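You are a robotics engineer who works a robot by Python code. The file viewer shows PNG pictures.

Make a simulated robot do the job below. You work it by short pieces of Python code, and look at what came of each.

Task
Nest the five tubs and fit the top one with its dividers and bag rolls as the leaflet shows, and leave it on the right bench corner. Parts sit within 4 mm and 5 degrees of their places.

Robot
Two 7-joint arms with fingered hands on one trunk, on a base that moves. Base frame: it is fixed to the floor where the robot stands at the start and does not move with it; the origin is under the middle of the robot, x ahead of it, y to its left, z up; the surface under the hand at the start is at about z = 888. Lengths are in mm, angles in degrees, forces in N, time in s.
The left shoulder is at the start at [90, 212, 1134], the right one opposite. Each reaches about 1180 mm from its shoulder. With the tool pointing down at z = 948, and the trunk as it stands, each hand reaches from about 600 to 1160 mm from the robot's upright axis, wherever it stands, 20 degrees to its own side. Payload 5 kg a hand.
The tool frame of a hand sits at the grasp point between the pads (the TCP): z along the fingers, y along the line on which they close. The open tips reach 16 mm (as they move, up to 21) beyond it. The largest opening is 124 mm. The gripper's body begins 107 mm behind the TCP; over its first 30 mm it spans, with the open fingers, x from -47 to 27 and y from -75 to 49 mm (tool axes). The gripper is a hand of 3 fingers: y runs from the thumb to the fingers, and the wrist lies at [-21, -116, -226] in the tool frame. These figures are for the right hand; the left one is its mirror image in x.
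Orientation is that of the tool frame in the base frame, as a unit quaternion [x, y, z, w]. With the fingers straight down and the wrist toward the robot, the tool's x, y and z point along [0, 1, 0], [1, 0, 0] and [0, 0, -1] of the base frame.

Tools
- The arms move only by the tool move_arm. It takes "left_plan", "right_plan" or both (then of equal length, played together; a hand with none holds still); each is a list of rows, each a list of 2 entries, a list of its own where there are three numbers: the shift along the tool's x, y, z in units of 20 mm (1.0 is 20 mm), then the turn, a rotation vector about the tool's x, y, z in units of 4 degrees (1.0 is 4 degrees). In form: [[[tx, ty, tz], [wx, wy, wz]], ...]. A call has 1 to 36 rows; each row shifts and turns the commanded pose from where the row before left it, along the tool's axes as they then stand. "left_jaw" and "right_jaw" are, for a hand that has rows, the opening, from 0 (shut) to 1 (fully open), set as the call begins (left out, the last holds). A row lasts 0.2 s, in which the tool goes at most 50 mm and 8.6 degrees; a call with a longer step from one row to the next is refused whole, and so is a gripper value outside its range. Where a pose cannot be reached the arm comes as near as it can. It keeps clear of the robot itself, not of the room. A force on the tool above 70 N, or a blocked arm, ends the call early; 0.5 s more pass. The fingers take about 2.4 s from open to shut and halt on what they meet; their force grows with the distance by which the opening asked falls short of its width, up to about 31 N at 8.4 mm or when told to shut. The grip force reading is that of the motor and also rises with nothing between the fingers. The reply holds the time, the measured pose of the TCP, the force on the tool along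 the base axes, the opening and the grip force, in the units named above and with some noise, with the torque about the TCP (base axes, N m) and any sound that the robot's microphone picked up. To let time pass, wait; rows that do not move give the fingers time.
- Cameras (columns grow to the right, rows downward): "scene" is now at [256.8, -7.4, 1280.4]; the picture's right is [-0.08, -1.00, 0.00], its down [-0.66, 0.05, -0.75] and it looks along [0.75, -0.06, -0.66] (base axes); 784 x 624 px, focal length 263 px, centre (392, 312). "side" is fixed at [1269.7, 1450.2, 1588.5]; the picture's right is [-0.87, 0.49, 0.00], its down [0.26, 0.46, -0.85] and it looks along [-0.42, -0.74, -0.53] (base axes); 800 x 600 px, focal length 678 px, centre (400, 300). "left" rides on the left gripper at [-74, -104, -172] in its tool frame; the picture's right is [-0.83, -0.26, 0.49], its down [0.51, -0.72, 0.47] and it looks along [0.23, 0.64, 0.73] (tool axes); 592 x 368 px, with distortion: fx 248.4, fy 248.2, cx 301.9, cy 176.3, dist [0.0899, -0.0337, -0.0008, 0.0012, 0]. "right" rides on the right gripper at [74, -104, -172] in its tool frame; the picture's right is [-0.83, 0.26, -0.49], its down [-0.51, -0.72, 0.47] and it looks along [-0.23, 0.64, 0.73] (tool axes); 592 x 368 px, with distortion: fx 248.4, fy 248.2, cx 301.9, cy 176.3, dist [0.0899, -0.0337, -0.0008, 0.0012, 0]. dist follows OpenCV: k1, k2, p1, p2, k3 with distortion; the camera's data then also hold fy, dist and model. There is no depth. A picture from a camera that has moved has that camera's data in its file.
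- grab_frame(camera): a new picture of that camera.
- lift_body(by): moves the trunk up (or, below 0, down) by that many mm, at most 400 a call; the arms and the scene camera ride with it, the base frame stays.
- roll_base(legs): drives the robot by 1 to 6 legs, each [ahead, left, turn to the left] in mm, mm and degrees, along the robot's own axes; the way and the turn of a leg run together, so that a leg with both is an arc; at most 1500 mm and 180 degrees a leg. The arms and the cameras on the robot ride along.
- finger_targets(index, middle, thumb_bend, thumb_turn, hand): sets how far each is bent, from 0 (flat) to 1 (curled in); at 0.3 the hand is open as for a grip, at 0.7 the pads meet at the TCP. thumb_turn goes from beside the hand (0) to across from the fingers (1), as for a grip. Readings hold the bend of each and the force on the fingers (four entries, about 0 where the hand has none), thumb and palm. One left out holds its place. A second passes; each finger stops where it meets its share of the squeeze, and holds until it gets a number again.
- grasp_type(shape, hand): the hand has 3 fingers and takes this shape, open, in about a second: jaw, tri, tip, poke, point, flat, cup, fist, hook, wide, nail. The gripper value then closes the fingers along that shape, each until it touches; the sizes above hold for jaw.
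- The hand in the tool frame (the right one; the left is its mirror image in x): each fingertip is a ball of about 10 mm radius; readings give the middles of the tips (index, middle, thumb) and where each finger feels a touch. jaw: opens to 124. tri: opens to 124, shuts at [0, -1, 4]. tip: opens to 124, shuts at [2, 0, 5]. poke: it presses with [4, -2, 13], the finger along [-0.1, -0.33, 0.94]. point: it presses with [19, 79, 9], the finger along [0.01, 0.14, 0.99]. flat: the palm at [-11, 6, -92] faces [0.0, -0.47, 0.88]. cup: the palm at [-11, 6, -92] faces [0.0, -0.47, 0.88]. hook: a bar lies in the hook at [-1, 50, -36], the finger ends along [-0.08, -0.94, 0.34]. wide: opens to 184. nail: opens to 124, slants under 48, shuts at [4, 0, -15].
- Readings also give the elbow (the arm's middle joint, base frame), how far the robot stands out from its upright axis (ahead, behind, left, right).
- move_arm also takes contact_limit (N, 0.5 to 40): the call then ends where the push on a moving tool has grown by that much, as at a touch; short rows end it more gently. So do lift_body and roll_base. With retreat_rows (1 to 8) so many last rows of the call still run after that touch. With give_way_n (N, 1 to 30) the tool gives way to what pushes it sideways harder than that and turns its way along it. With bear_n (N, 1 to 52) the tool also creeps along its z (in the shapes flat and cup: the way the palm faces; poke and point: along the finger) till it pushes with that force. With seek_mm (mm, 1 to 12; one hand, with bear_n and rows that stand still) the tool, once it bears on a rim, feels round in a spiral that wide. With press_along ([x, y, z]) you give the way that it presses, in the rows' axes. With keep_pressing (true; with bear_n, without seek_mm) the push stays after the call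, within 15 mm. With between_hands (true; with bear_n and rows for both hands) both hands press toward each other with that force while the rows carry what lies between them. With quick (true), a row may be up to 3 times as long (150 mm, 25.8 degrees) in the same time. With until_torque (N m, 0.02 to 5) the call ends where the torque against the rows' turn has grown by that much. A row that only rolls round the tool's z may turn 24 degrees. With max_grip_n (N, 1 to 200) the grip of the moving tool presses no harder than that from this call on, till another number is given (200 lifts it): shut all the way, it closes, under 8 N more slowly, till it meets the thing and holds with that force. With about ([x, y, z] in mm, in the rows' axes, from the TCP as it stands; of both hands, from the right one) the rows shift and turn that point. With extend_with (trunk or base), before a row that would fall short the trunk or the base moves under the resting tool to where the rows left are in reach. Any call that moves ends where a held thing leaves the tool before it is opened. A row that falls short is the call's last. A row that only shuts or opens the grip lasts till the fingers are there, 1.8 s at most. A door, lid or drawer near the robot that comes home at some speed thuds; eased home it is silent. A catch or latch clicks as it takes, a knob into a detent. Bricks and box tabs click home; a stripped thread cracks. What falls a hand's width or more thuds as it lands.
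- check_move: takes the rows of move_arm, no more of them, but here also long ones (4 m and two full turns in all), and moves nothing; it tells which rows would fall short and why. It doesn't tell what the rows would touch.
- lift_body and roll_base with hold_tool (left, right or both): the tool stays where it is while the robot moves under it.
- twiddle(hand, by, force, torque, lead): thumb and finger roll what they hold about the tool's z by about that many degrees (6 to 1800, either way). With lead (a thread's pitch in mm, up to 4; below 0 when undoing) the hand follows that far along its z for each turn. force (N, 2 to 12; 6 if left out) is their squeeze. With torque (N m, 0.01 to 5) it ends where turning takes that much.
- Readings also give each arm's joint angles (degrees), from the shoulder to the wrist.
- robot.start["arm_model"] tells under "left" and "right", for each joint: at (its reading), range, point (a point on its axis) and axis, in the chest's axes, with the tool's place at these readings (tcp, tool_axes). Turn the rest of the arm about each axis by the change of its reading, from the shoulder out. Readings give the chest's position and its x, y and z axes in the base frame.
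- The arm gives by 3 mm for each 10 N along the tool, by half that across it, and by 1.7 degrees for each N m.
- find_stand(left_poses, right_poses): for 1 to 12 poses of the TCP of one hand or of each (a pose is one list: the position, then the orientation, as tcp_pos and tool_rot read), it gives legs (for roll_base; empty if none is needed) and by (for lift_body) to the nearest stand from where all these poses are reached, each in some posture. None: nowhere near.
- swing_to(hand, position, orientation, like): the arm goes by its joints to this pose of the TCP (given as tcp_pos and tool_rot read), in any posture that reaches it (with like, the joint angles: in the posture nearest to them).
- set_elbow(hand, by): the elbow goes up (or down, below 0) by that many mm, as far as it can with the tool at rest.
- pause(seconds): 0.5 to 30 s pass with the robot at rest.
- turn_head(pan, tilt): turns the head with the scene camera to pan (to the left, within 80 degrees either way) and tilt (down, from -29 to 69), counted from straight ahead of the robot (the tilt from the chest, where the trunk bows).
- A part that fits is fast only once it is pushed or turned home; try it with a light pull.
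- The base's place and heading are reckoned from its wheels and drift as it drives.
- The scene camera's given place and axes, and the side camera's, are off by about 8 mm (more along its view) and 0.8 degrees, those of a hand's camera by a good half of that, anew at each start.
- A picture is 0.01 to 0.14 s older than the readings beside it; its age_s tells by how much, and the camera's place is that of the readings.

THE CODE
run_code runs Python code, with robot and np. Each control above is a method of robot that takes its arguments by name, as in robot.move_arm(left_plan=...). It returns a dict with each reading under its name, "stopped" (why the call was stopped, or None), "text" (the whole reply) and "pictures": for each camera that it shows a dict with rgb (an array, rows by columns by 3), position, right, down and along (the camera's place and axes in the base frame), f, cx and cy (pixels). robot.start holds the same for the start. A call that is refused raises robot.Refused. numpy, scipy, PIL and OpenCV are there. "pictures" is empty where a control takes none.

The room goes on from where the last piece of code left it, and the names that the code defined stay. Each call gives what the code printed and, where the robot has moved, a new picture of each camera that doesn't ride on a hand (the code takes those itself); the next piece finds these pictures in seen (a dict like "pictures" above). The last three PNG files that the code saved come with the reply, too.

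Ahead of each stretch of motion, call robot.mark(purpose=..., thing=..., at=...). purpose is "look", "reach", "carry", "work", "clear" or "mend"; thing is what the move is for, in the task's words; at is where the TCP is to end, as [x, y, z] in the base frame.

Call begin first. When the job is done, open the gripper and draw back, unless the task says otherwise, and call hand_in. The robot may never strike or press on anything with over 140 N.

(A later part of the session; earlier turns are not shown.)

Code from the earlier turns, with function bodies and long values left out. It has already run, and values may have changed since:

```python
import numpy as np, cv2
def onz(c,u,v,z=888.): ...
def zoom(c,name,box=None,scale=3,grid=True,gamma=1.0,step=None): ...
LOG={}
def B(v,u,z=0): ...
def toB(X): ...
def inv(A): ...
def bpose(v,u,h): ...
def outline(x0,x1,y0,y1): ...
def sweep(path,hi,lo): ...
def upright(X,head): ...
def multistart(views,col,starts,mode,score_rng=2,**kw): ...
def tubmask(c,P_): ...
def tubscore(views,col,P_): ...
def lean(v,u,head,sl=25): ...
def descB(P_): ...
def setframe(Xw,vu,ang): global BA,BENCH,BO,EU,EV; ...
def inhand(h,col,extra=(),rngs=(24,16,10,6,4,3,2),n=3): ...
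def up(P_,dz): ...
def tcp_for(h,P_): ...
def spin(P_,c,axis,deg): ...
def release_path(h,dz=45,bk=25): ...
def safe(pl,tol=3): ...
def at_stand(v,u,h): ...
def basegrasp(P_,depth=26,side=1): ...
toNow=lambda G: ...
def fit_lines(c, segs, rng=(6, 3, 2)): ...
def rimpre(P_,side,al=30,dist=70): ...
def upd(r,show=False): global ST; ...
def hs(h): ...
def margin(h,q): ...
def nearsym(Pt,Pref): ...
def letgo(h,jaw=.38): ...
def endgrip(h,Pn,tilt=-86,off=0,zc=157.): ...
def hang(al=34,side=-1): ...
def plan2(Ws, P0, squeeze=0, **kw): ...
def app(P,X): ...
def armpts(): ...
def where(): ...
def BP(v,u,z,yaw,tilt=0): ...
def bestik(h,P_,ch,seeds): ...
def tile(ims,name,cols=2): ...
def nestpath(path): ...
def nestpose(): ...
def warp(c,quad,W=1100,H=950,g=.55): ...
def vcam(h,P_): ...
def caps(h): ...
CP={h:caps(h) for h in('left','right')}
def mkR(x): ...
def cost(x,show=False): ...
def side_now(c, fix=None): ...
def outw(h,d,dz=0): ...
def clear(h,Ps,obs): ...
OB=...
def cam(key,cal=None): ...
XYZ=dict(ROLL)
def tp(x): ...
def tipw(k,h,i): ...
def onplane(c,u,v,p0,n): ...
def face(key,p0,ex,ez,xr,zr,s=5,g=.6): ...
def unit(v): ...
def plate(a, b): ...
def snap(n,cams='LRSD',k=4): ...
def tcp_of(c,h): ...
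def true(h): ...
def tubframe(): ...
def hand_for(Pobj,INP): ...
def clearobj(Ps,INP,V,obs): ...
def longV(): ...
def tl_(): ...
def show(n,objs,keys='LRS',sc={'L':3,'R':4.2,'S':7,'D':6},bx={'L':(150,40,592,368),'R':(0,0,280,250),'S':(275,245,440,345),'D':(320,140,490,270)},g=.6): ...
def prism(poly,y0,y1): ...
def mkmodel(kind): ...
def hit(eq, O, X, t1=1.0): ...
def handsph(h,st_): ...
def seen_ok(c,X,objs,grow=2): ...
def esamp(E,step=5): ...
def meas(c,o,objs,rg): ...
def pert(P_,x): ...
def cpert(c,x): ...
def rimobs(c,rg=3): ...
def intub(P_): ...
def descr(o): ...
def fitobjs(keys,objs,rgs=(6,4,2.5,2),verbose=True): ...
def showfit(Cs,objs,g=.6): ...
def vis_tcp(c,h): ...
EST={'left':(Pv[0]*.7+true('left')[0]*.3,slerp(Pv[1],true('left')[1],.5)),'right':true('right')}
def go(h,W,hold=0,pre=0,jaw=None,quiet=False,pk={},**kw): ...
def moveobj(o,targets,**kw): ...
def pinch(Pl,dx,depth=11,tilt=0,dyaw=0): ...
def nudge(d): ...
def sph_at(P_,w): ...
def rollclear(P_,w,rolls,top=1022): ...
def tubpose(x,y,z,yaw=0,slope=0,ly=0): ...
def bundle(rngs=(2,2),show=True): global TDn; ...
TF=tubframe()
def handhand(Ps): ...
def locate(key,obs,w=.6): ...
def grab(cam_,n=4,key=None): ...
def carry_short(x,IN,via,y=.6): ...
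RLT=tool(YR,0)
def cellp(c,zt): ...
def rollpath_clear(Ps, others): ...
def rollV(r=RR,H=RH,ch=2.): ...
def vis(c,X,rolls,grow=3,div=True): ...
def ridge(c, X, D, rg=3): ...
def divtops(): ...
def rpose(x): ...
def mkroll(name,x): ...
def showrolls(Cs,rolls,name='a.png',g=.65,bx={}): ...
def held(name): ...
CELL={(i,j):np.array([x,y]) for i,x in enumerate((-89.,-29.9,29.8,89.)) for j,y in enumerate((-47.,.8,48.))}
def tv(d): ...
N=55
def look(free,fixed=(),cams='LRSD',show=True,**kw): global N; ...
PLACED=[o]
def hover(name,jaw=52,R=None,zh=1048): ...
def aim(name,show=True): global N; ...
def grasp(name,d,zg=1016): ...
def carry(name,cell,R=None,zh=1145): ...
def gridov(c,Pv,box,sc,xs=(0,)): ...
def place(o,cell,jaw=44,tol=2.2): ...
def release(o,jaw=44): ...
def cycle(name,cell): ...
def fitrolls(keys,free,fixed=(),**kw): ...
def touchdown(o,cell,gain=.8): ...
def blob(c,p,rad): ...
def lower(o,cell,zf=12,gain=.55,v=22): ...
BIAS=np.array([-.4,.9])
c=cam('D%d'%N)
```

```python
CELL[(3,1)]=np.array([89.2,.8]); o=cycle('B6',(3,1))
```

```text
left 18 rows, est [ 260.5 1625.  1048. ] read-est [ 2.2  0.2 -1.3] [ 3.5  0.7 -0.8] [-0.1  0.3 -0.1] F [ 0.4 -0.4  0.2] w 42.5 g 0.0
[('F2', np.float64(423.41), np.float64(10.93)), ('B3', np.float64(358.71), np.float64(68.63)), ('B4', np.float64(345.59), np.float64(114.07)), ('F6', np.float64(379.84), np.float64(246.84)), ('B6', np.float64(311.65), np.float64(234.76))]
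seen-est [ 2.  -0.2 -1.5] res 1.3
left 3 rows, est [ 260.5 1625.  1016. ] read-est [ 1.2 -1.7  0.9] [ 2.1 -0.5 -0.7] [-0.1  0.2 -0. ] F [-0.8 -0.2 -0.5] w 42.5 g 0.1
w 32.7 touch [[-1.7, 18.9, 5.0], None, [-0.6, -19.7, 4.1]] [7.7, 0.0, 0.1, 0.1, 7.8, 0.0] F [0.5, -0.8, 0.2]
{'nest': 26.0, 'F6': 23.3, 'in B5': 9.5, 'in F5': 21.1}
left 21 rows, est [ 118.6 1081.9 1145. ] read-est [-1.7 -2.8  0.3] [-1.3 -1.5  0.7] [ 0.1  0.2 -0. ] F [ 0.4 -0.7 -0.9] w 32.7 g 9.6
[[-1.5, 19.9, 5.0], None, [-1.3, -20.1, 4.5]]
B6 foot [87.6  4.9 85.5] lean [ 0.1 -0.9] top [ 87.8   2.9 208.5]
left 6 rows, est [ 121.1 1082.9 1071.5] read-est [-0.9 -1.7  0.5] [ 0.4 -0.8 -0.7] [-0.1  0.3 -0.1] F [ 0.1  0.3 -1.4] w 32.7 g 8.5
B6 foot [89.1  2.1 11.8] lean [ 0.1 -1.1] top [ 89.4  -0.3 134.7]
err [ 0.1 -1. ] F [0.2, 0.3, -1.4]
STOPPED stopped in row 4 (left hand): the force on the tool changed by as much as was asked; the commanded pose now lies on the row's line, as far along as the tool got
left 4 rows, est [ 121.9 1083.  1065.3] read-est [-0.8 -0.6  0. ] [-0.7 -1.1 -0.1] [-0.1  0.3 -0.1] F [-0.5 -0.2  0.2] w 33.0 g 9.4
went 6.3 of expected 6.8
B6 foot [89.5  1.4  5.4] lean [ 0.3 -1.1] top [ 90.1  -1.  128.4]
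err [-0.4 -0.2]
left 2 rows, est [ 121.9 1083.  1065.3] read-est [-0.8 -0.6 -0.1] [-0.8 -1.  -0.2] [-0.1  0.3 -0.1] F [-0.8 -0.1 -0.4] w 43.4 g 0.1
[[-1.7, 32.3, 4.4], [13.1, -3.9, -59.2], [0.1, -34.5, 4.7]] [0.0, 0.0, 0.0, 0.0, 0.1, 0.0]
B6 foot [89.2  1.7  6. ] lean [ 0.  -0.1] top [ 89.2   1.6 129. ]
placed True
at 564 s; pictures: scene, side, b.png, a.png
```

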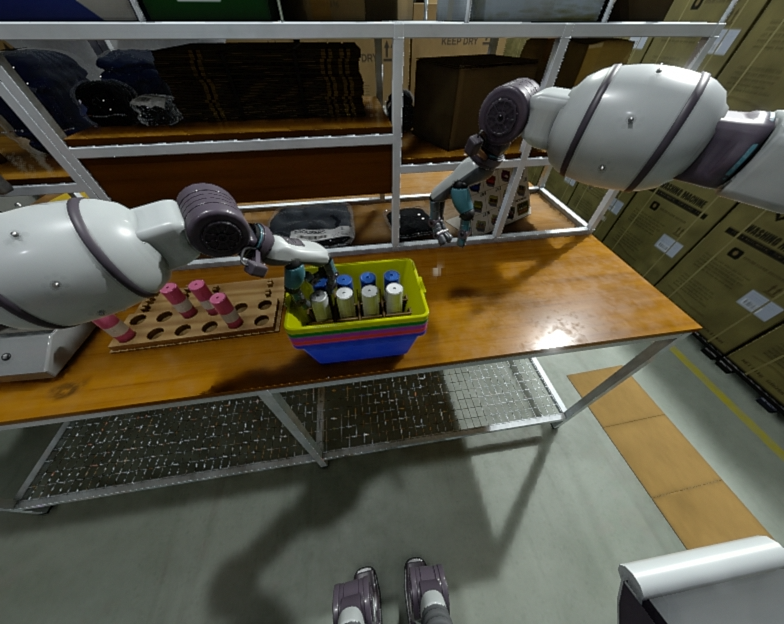

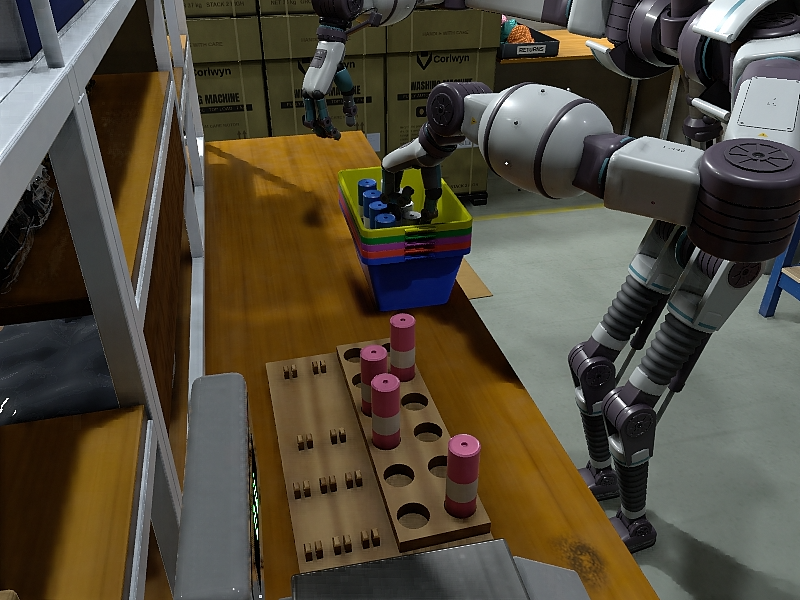

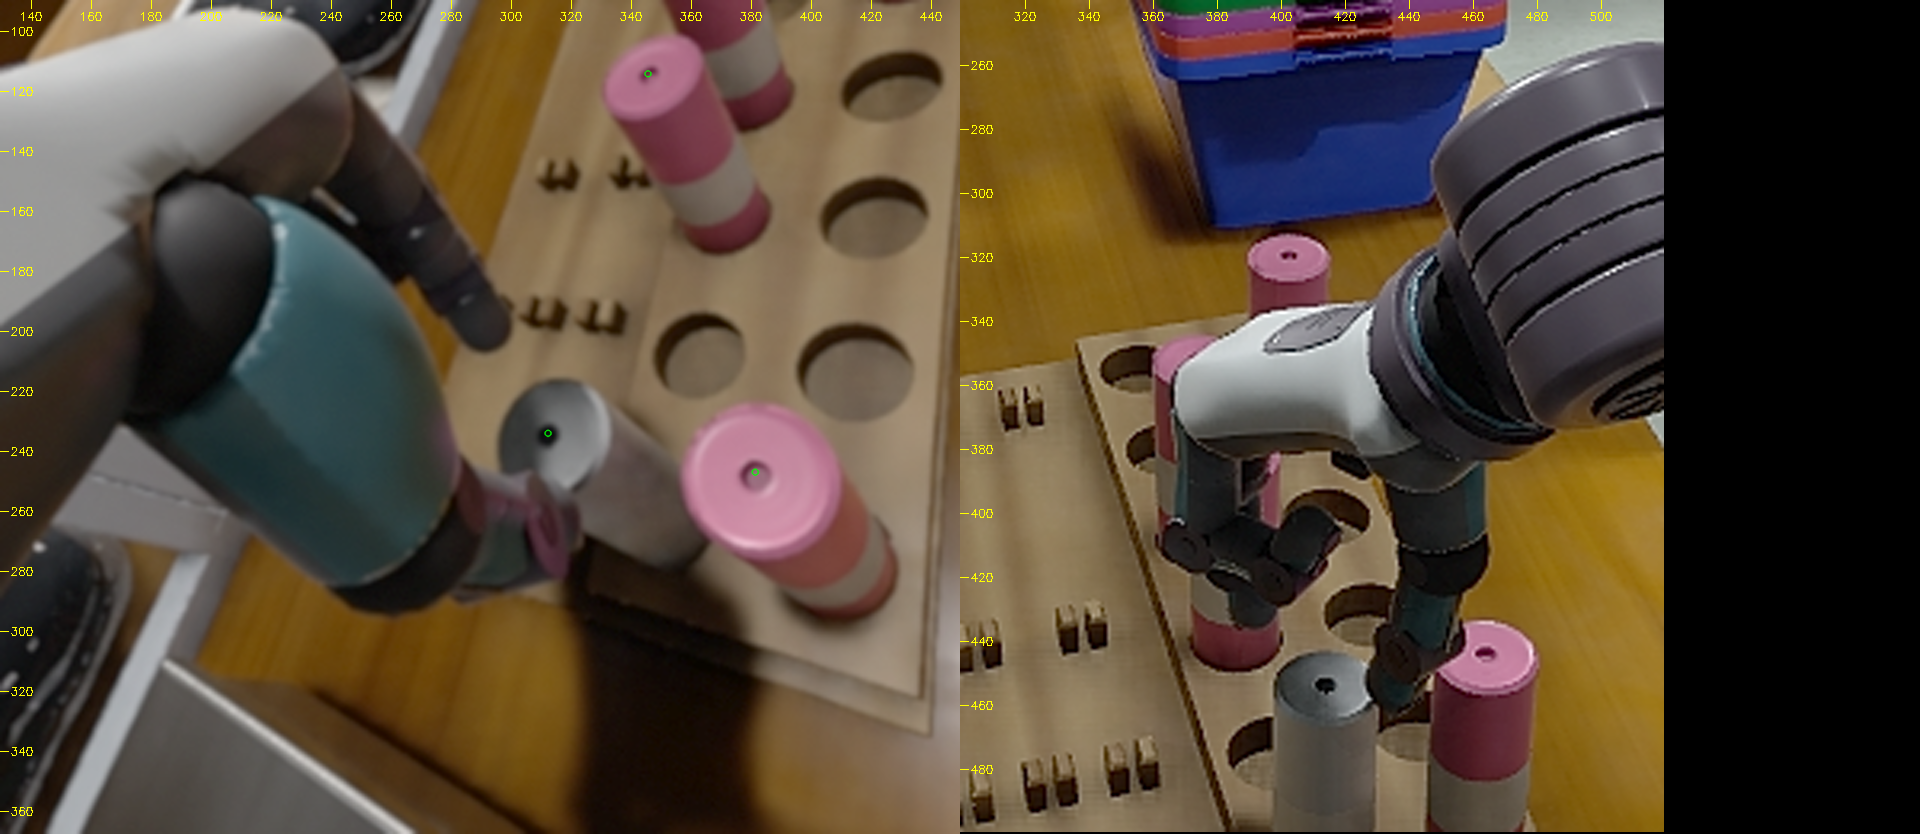

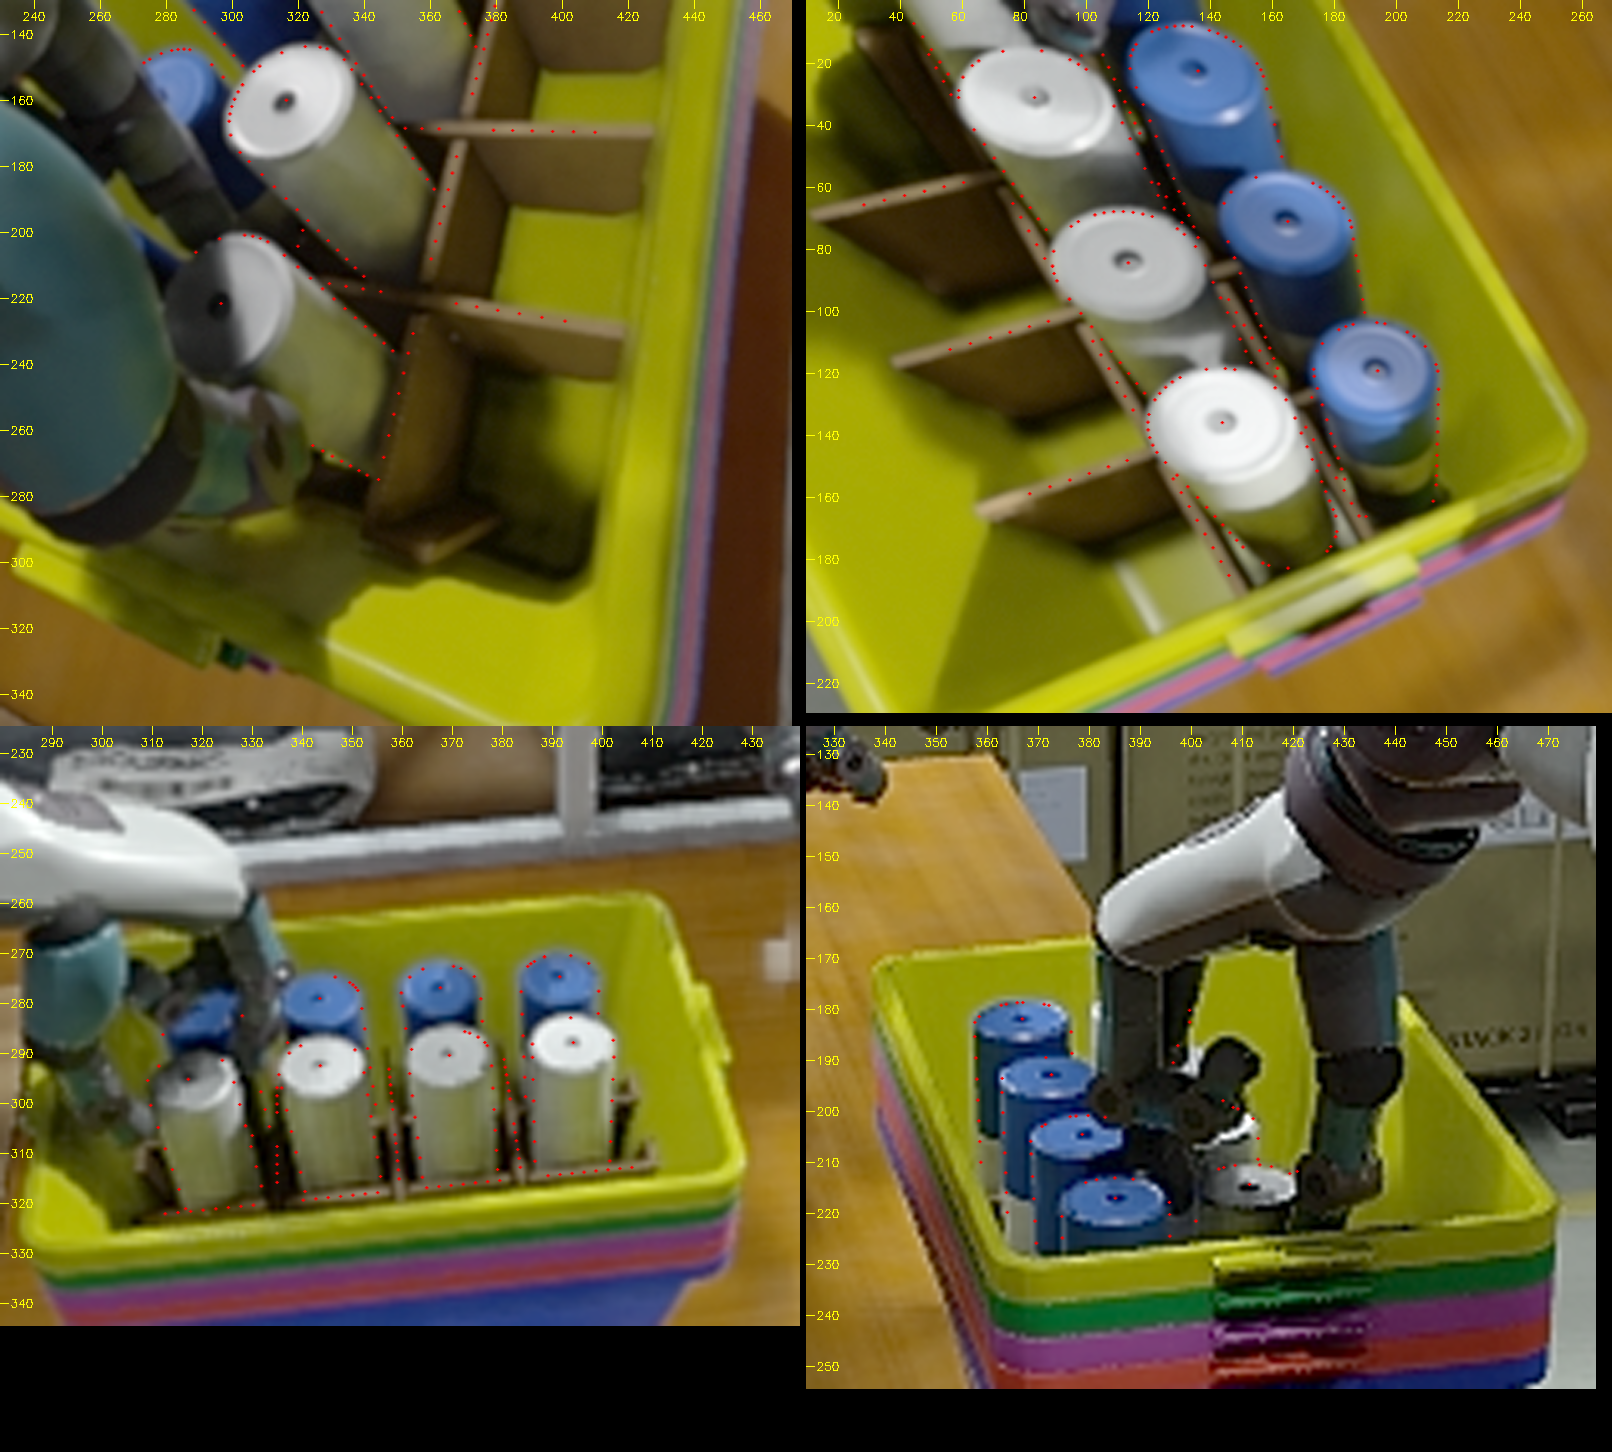

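```python
hover('F2',jaw=None); d=aim('F2')
if np.abs(d).max()<4:
    grasp('F2',d*.7); o=carry('F2',(0,2)); Cs=look([o],PLACED)
```

```text
left 11 rows, est [ 202.4 1344.3 1048. ] read-est [-0.6 -0.1  1.5] [0.3 1.1 0.7] [-0.1  0.2 -0. ] F [ 0.2 -0.5 -0.2] w 43.4 g 0.1
[('F2', np.float64(311.46), np.float64(234.14)), ('B3', np.float64(234.56), np.float64(297.03))]
seen-est [ 0.  -0.   0.8] res 1.0
left 3 rows, est [ 202.4 1344.3 1016. ] read-est [ 0.6  0.2 -1.5] [ 1.   1.  -2.2] [0.1 0.2 0. ] F [-0.5 -0.2  1.1] w 43.4 g 0.1
w 33.8 touch [[-1.3, 18.1, 5.1], None, [-0.7, -19.9, 3.7]] [7.7, 0.0, 0.0, 0.0, 7.5, 0.1] F [1.1, 0.0, 0.2]
{'nest': 22.6, 'B3': 54.7, 'in B1': 8.6}
left 19 rows, est [  67.7  904.8 1145. ] read-est [-2.4 -2.4 -0.6] [-0.9 -1.3 -1.8] [ 0.   0.2 -0.1] F [ 0.2  0.4 -0.8] w 33.5 g 8.9
[[-1.1, 18.2, 5.0], None, [-0.4, -19.7, 2.4]]
F2 foot [-90.5  49.5  84.1] lean [ 0.4 -0.1] top [-89.7  49.2 207.1]
at 575 s; pictures: scene, side, b.png, a.png
```

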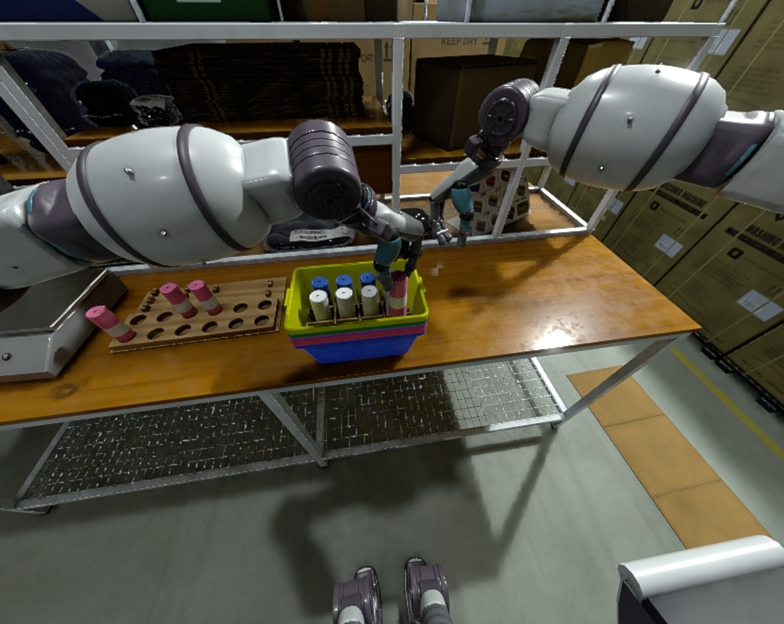

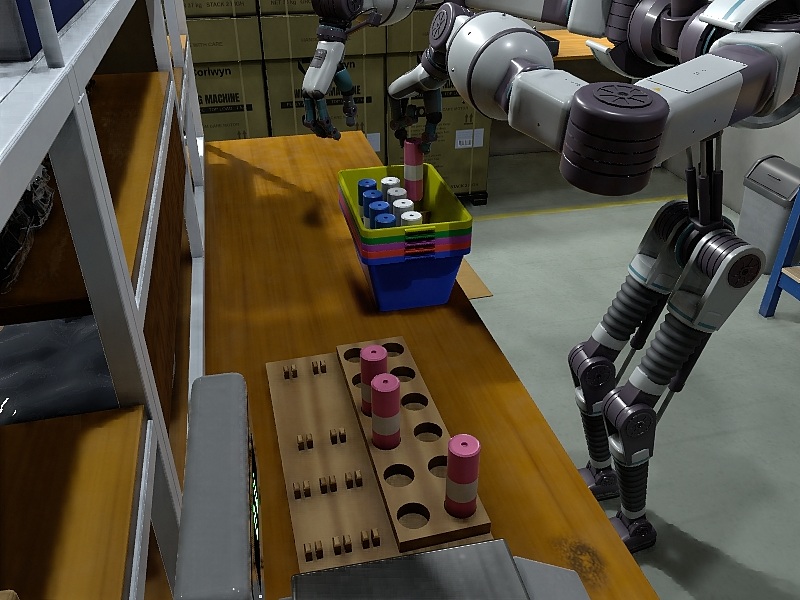

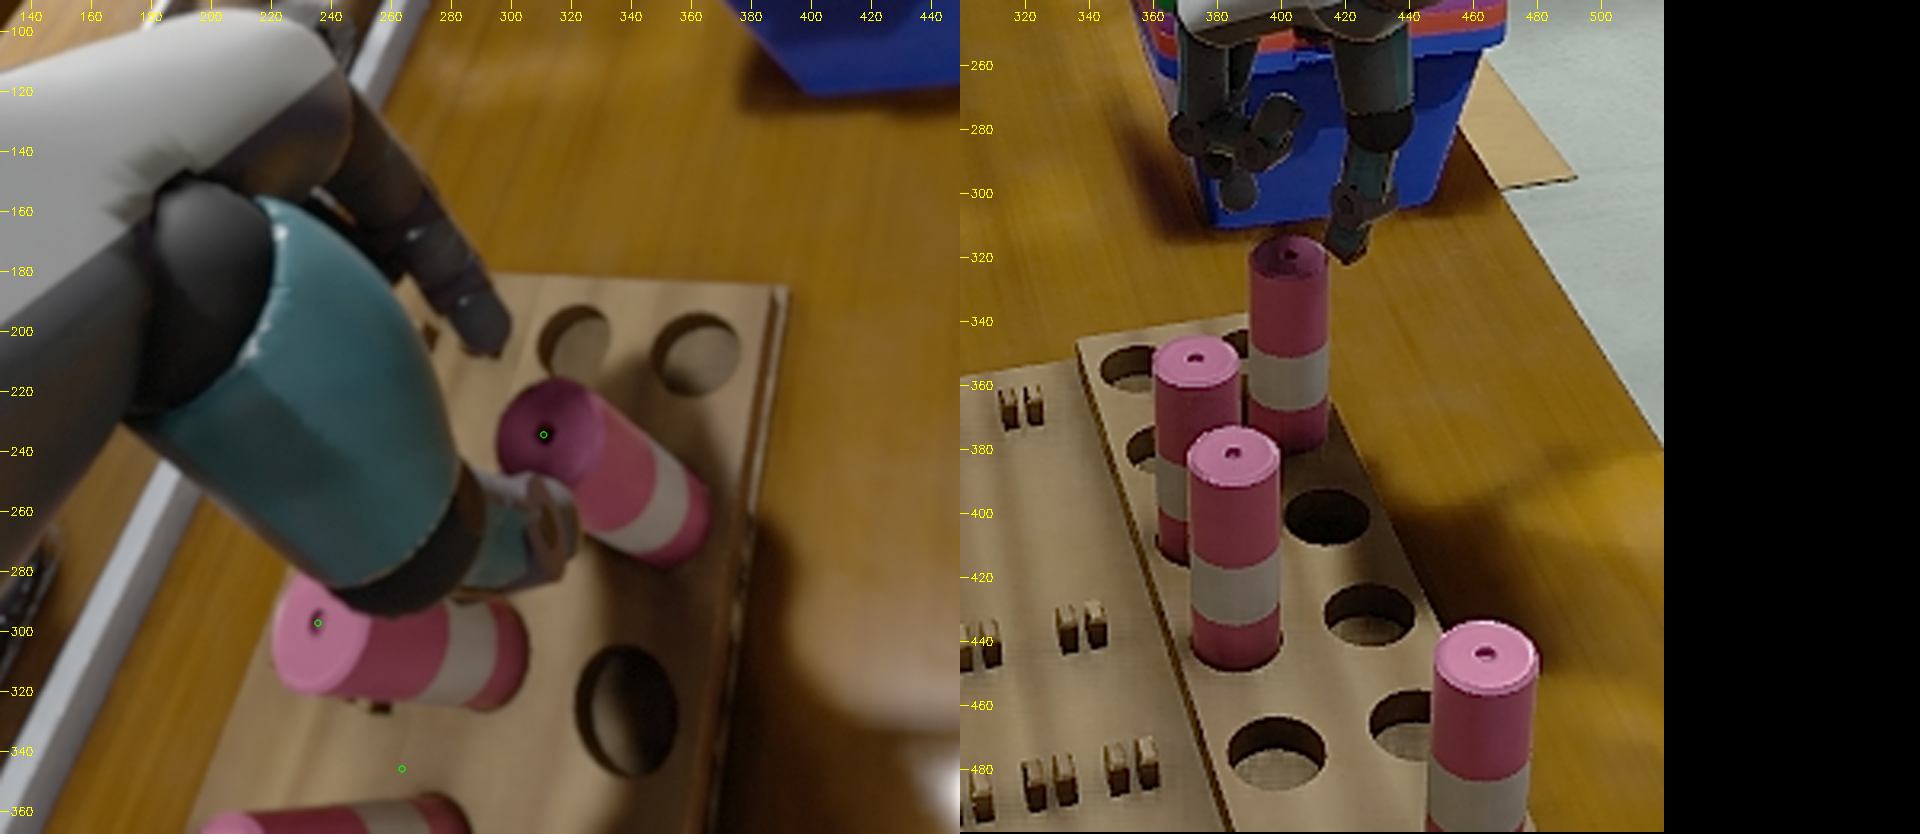

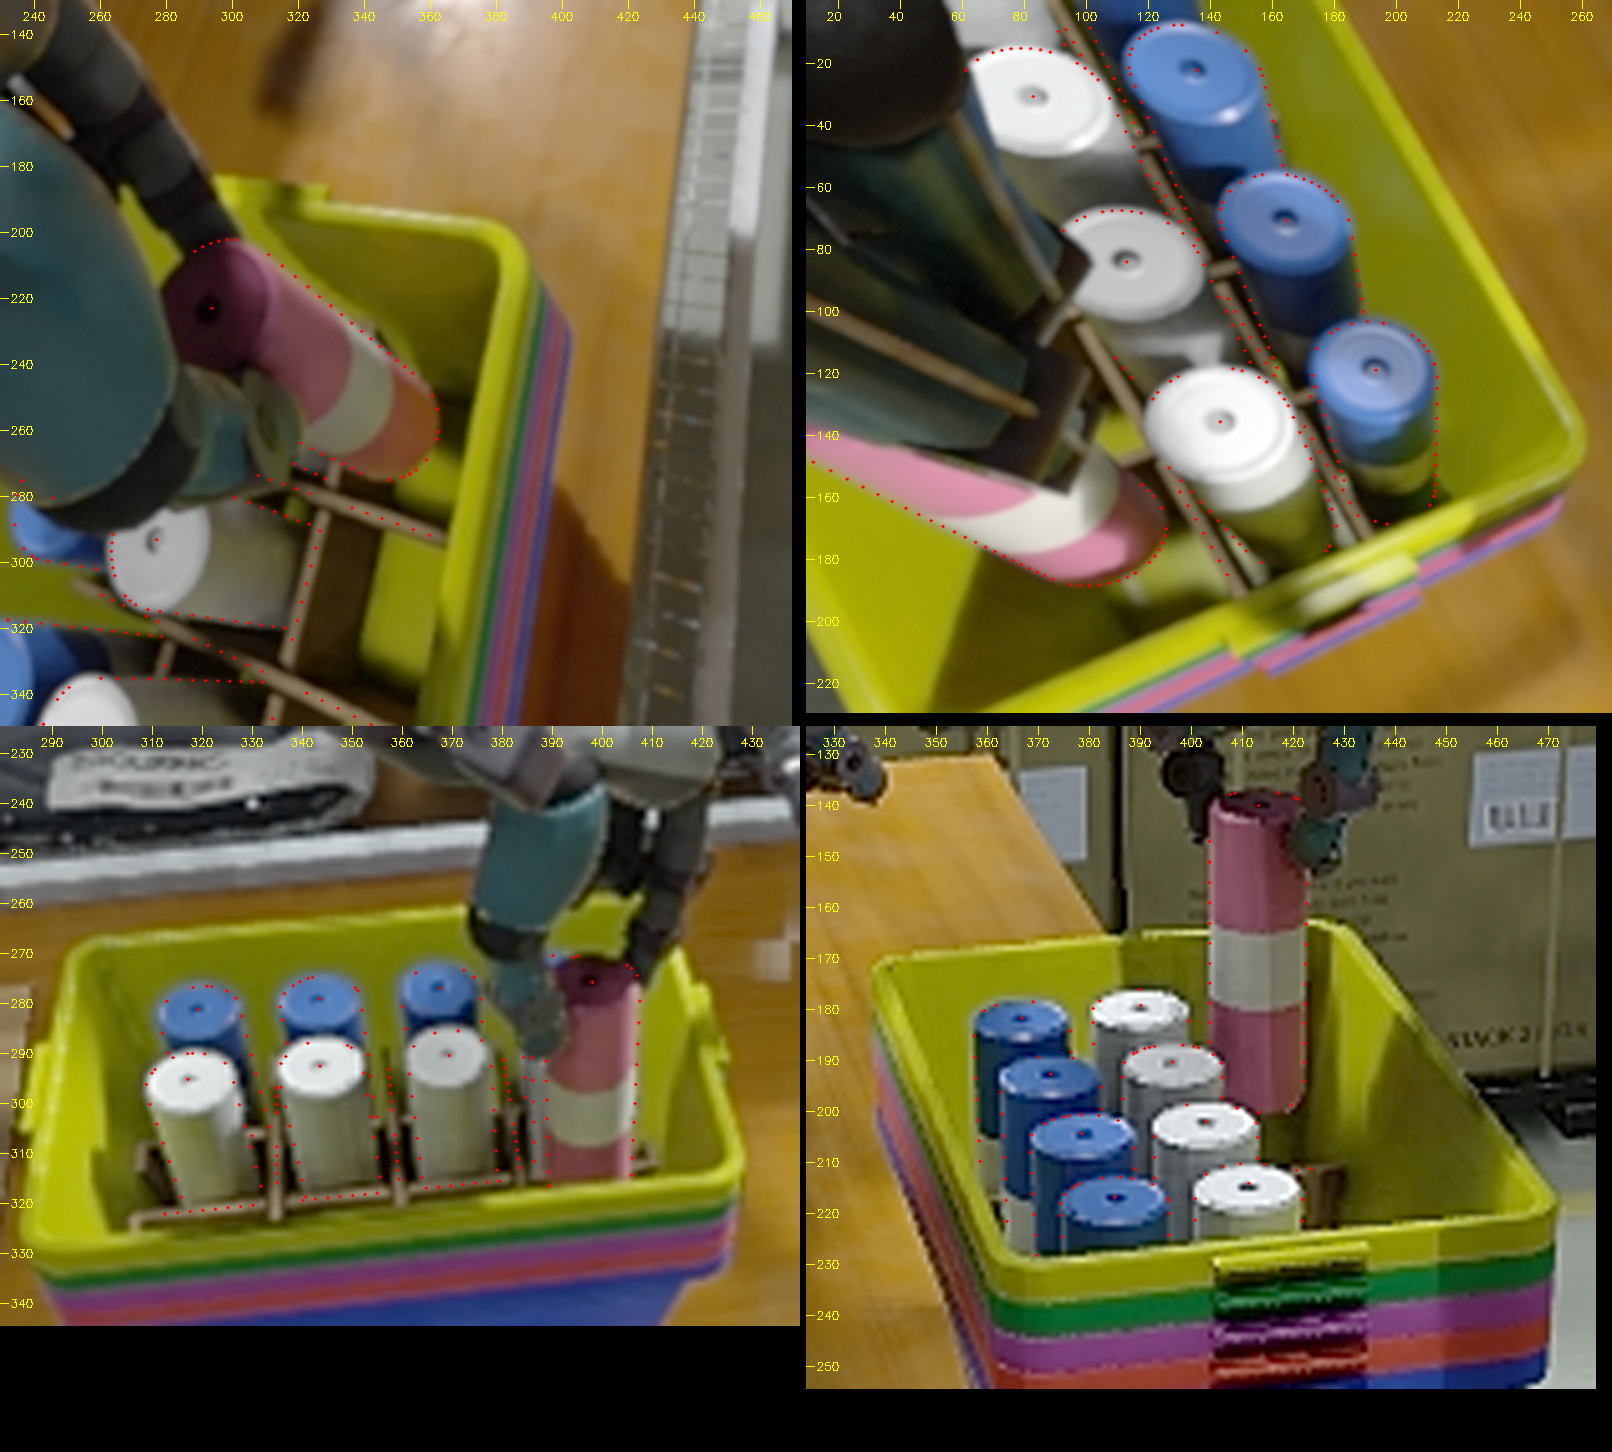

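```python
def lower(o,cell,zf=12,gain=.55,v=22):
    p,R=EST['left']; t=app(inv(TF),p[None])[0][:2]; f=o['x'][:2]+np.radians(o['x'][3:])*20
    d=CELL[cell]-(t+gain*(f-t)+(1-gain)*BIAS); dz=o['x'][2]-zf; e=d+[0,1.3*(cell[1]-1)]
    W=[(p+tv([*e,-max(o['x'][2]-76,4)]),R,11,5),(p+tv([*e,-(o['x'][2]-55)]),R,11,2),(p+tv([*d,-dz]),R,v)]
    go('left',W); o['x'][:2]=CELL[cell]; o['x'][2]-=dz; o['P']=rpose(o['x'])
print(place(o,(0,2),jaw=43))
```

```text
left 6 rows, est [  68.9  905.6 1072.9] read-est [-1.4 -0.6 -1.6] [-0.8 -0.6 -0.2] [ 0.   0.3 -0. ] F [-1.  -1.  -1.1] w 33.5 g 9.5
F2 foot [-89.   47.6  12.9] lean [0.4 0. ] top [-88.1  47.7 135.9]
err [-0.2  0.4] F [-1.2, -0.7, -1.1]
STOPPED stopped in row 5 (left hand): the force on the tool changed by as much as was asked; the commanded pose now lies on the row's line, as far along as the tool got
left 5 rows, est [  68.6  905.5 1062.9] read-est [ 0.2 -2.1  0.3] [ 0.8 -1.1 -0.3] [-0.1  0.2 -0.2] F [-0.4 -0.2  0.6] w 33.5 g 8.9
went 10.0 of expected 7.9
F2 foot [-90.1  47.1   4.3] lean [0.3 0. ] top [-89.4  47.2 127.3]
err [1.  0.9]
left 2 rows, est [  68.6  905.5 1062.9] read-est [ 0.2 -2.1  0.1] [ 0.8 -1.1 -0.5] [-0.1  0.2 -0.2] F [-0.6 -0.  -0.3] w 41.7 g 0.1
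[[-1.3, 30.9, 5.1], [11.9, -3.2, -59.2], [0.1, -31.6, 4.3]] [0.0, 0.0, 0.0, 0.0, 0.0, 0.0]
F2 foot [-90.   46.9   4.2] lean [-0.1  0.1] top [-90.2  47.1 127.2]
True
at 580 s; pictures: scene, side, a.png
```

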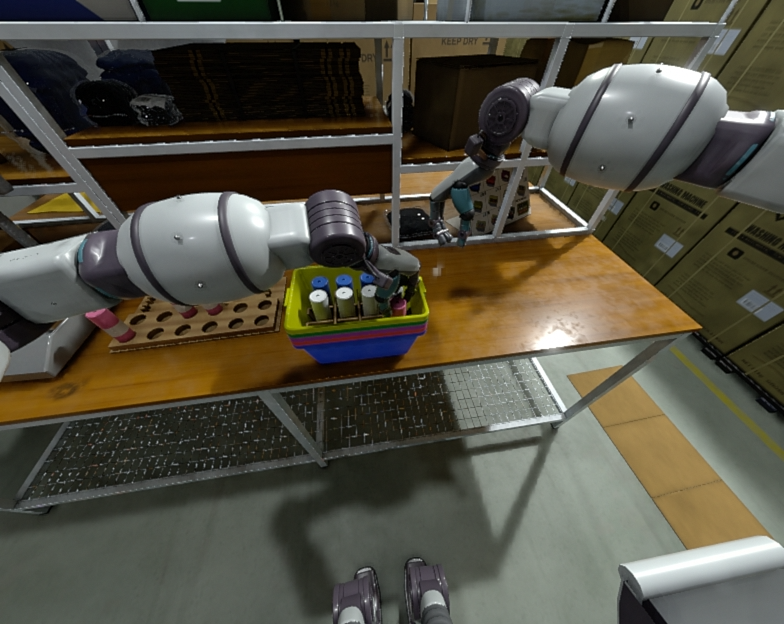

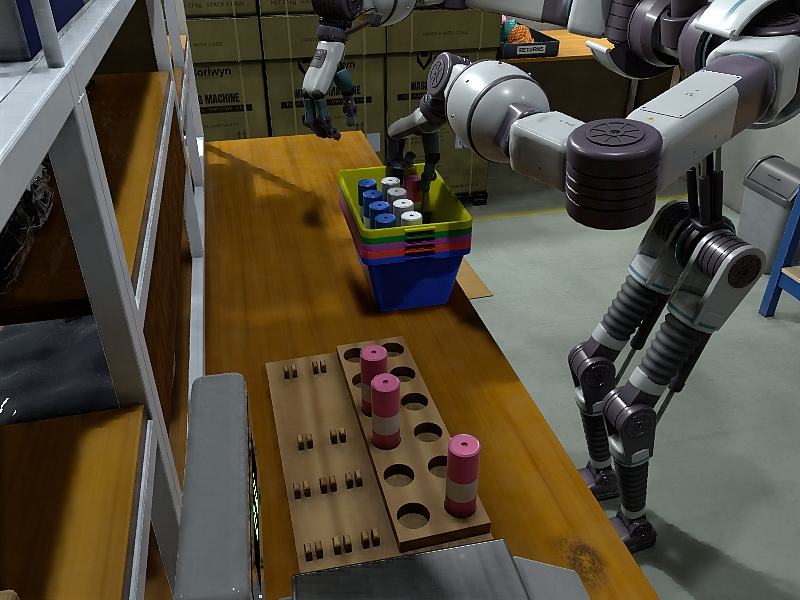

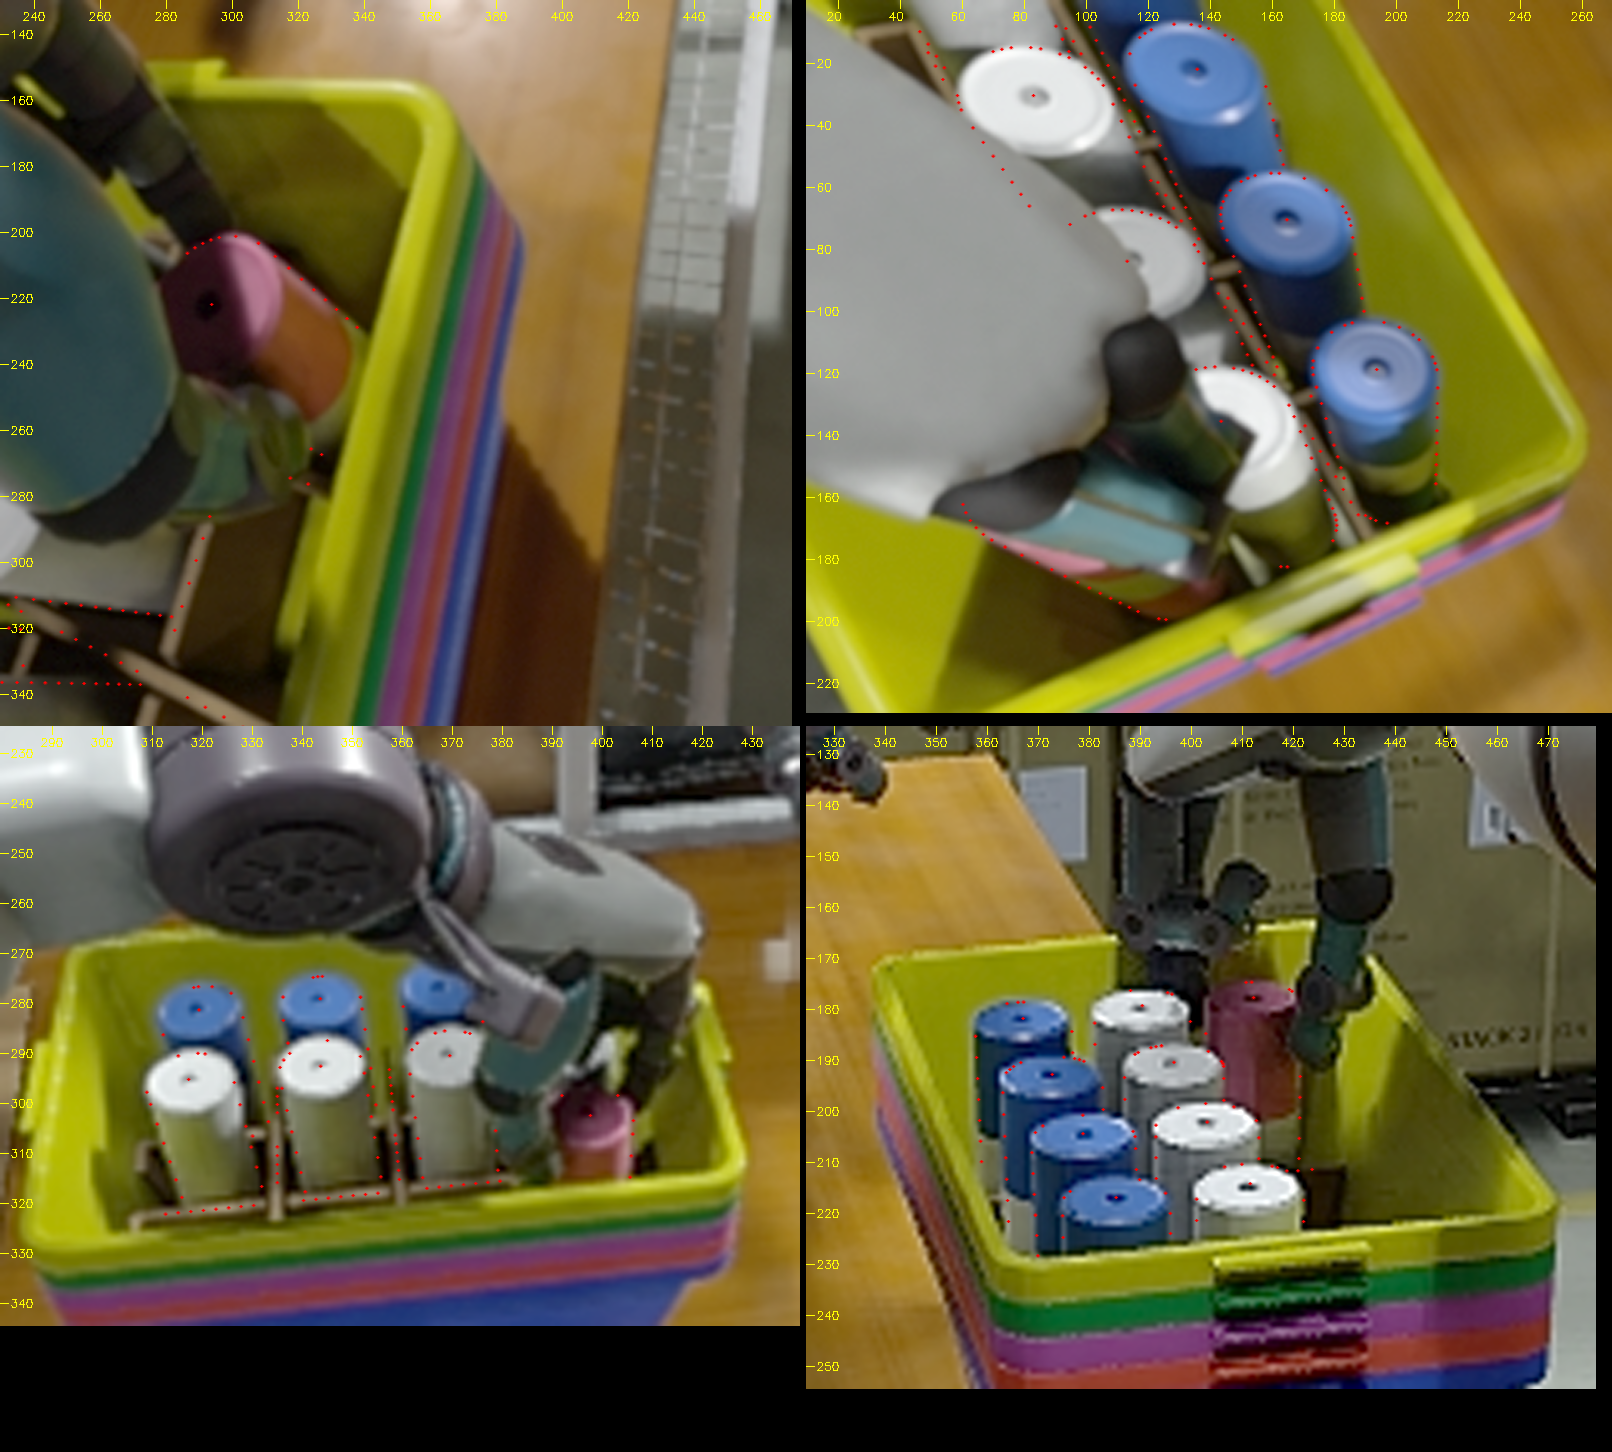

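```python
o=cycle('B3',(1,2))
```

```text
left 17 rows, est [ 263.4 1415.2 1048. ] read-est [-0.2 -0.8  0.9] [-1.2  0.1  2.1] [ 0.   0.2 -0. ] F [-0.3 -0.3 -0.4] w 41.7 g 0.0
[('B3', np.float64(310.73), np.float64(234.27)), ('B4', np.float64(287.54), np.float64(320.65))]
seen-est [ 0.1 -0.7  0.2] res 0.7
left 3 rows, est [ 263.4 1415.2 1016. ] read-est [-1.9 -0.8 -0.5] [-1.1 -1.3 -0.6] [ 0.   0.3 -0.1] F [ 0.2 -0.9 -1.3] w 41.7 g 0.2
w 32.0 touch [[-1.0, 17.8, 5.1], None, [0.2, -20.0, 2.9]] [8.1, 0.1, 0.0, 0.0, 7.9, 0.0] F [0.8, -1.1, 0.8]
{'nest': 22.6, 'B4': 31.0, 'in F3': 8.7, 'in F2': 21.5}
left 20 rows, est [  68.9  963.8 1145. ] read-est [-0.2 -0.3  1.7] [ 1.  -0.   1.1] [-0.   0.2 -0.1] F [-0.2 -0.7 -1.7] w 30.7 g 8.6
[[-0.5, 17.6, 4.3], None, [-1.3, -19.8, 3.6]]
B3 foot [-29.6  48.3  85.5] lean [ 0.2 -0.7] top [-29.2  46.9 208.5]
left 6 rows, est [  69.4  963.8 1071.5] read-est [ 0.8 -2.6  0.7] [ 0.5 -0.2 -0.3] [-0.1  0.2 -0. ] F [-0.5  0.2 -1.1] w 30.7 g 9.6
B3 foot [-31.2  48.3  11.8] lean [ 0.6 -0.8] top [-29.9  46.5 134.8]
err [ 1. -0.] F [-0.4, 0.3, -1.1]
STOPPED stopped in row 4 (left hand): the force on the tool changed by as much as was asked; the commanded pose now lies on the row's line, as far along as the tool got
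left 4 rows, est [  69.4  964.7 1065.5] read-est [ 0.2 -1.6 -0.2] [ 0.2 -1.1  0. ] [-0.   0.2 -0.1] F [-0.1  0.8 -0.3] w 30.6 g 9.2
went 6.0 of expected 6.8
B3 foot [-29.6  46.8   4.5] lean [ 0.3 -0.6] top [-28.9  45.4 127.5]
err [-0.4  1.5]
left 2 rows, est [  69.4  964.7 1065.5] read-est [ 0.2 -1.7 -0.3] [ 0.1 -1.1  0. ] [-0.1  0.2 -0.1] F [-0.1  0.5 -1.2] w 43.0 g 0.1
[[-1.7, 31.9, 6.1], [12.6, -5.5, -58.4], [-0.4, -33.2, 3.4]] [0.1, 0.0, 0.0, 0.0, 0.1, 0.0]
B3 foot [-28.9  46.9   4.8] lean [ 0.1 -0. ] top [-28.6  46.9 127.8]
placed True
at 595 s; pictures: scene, side, b.png, a.png
```

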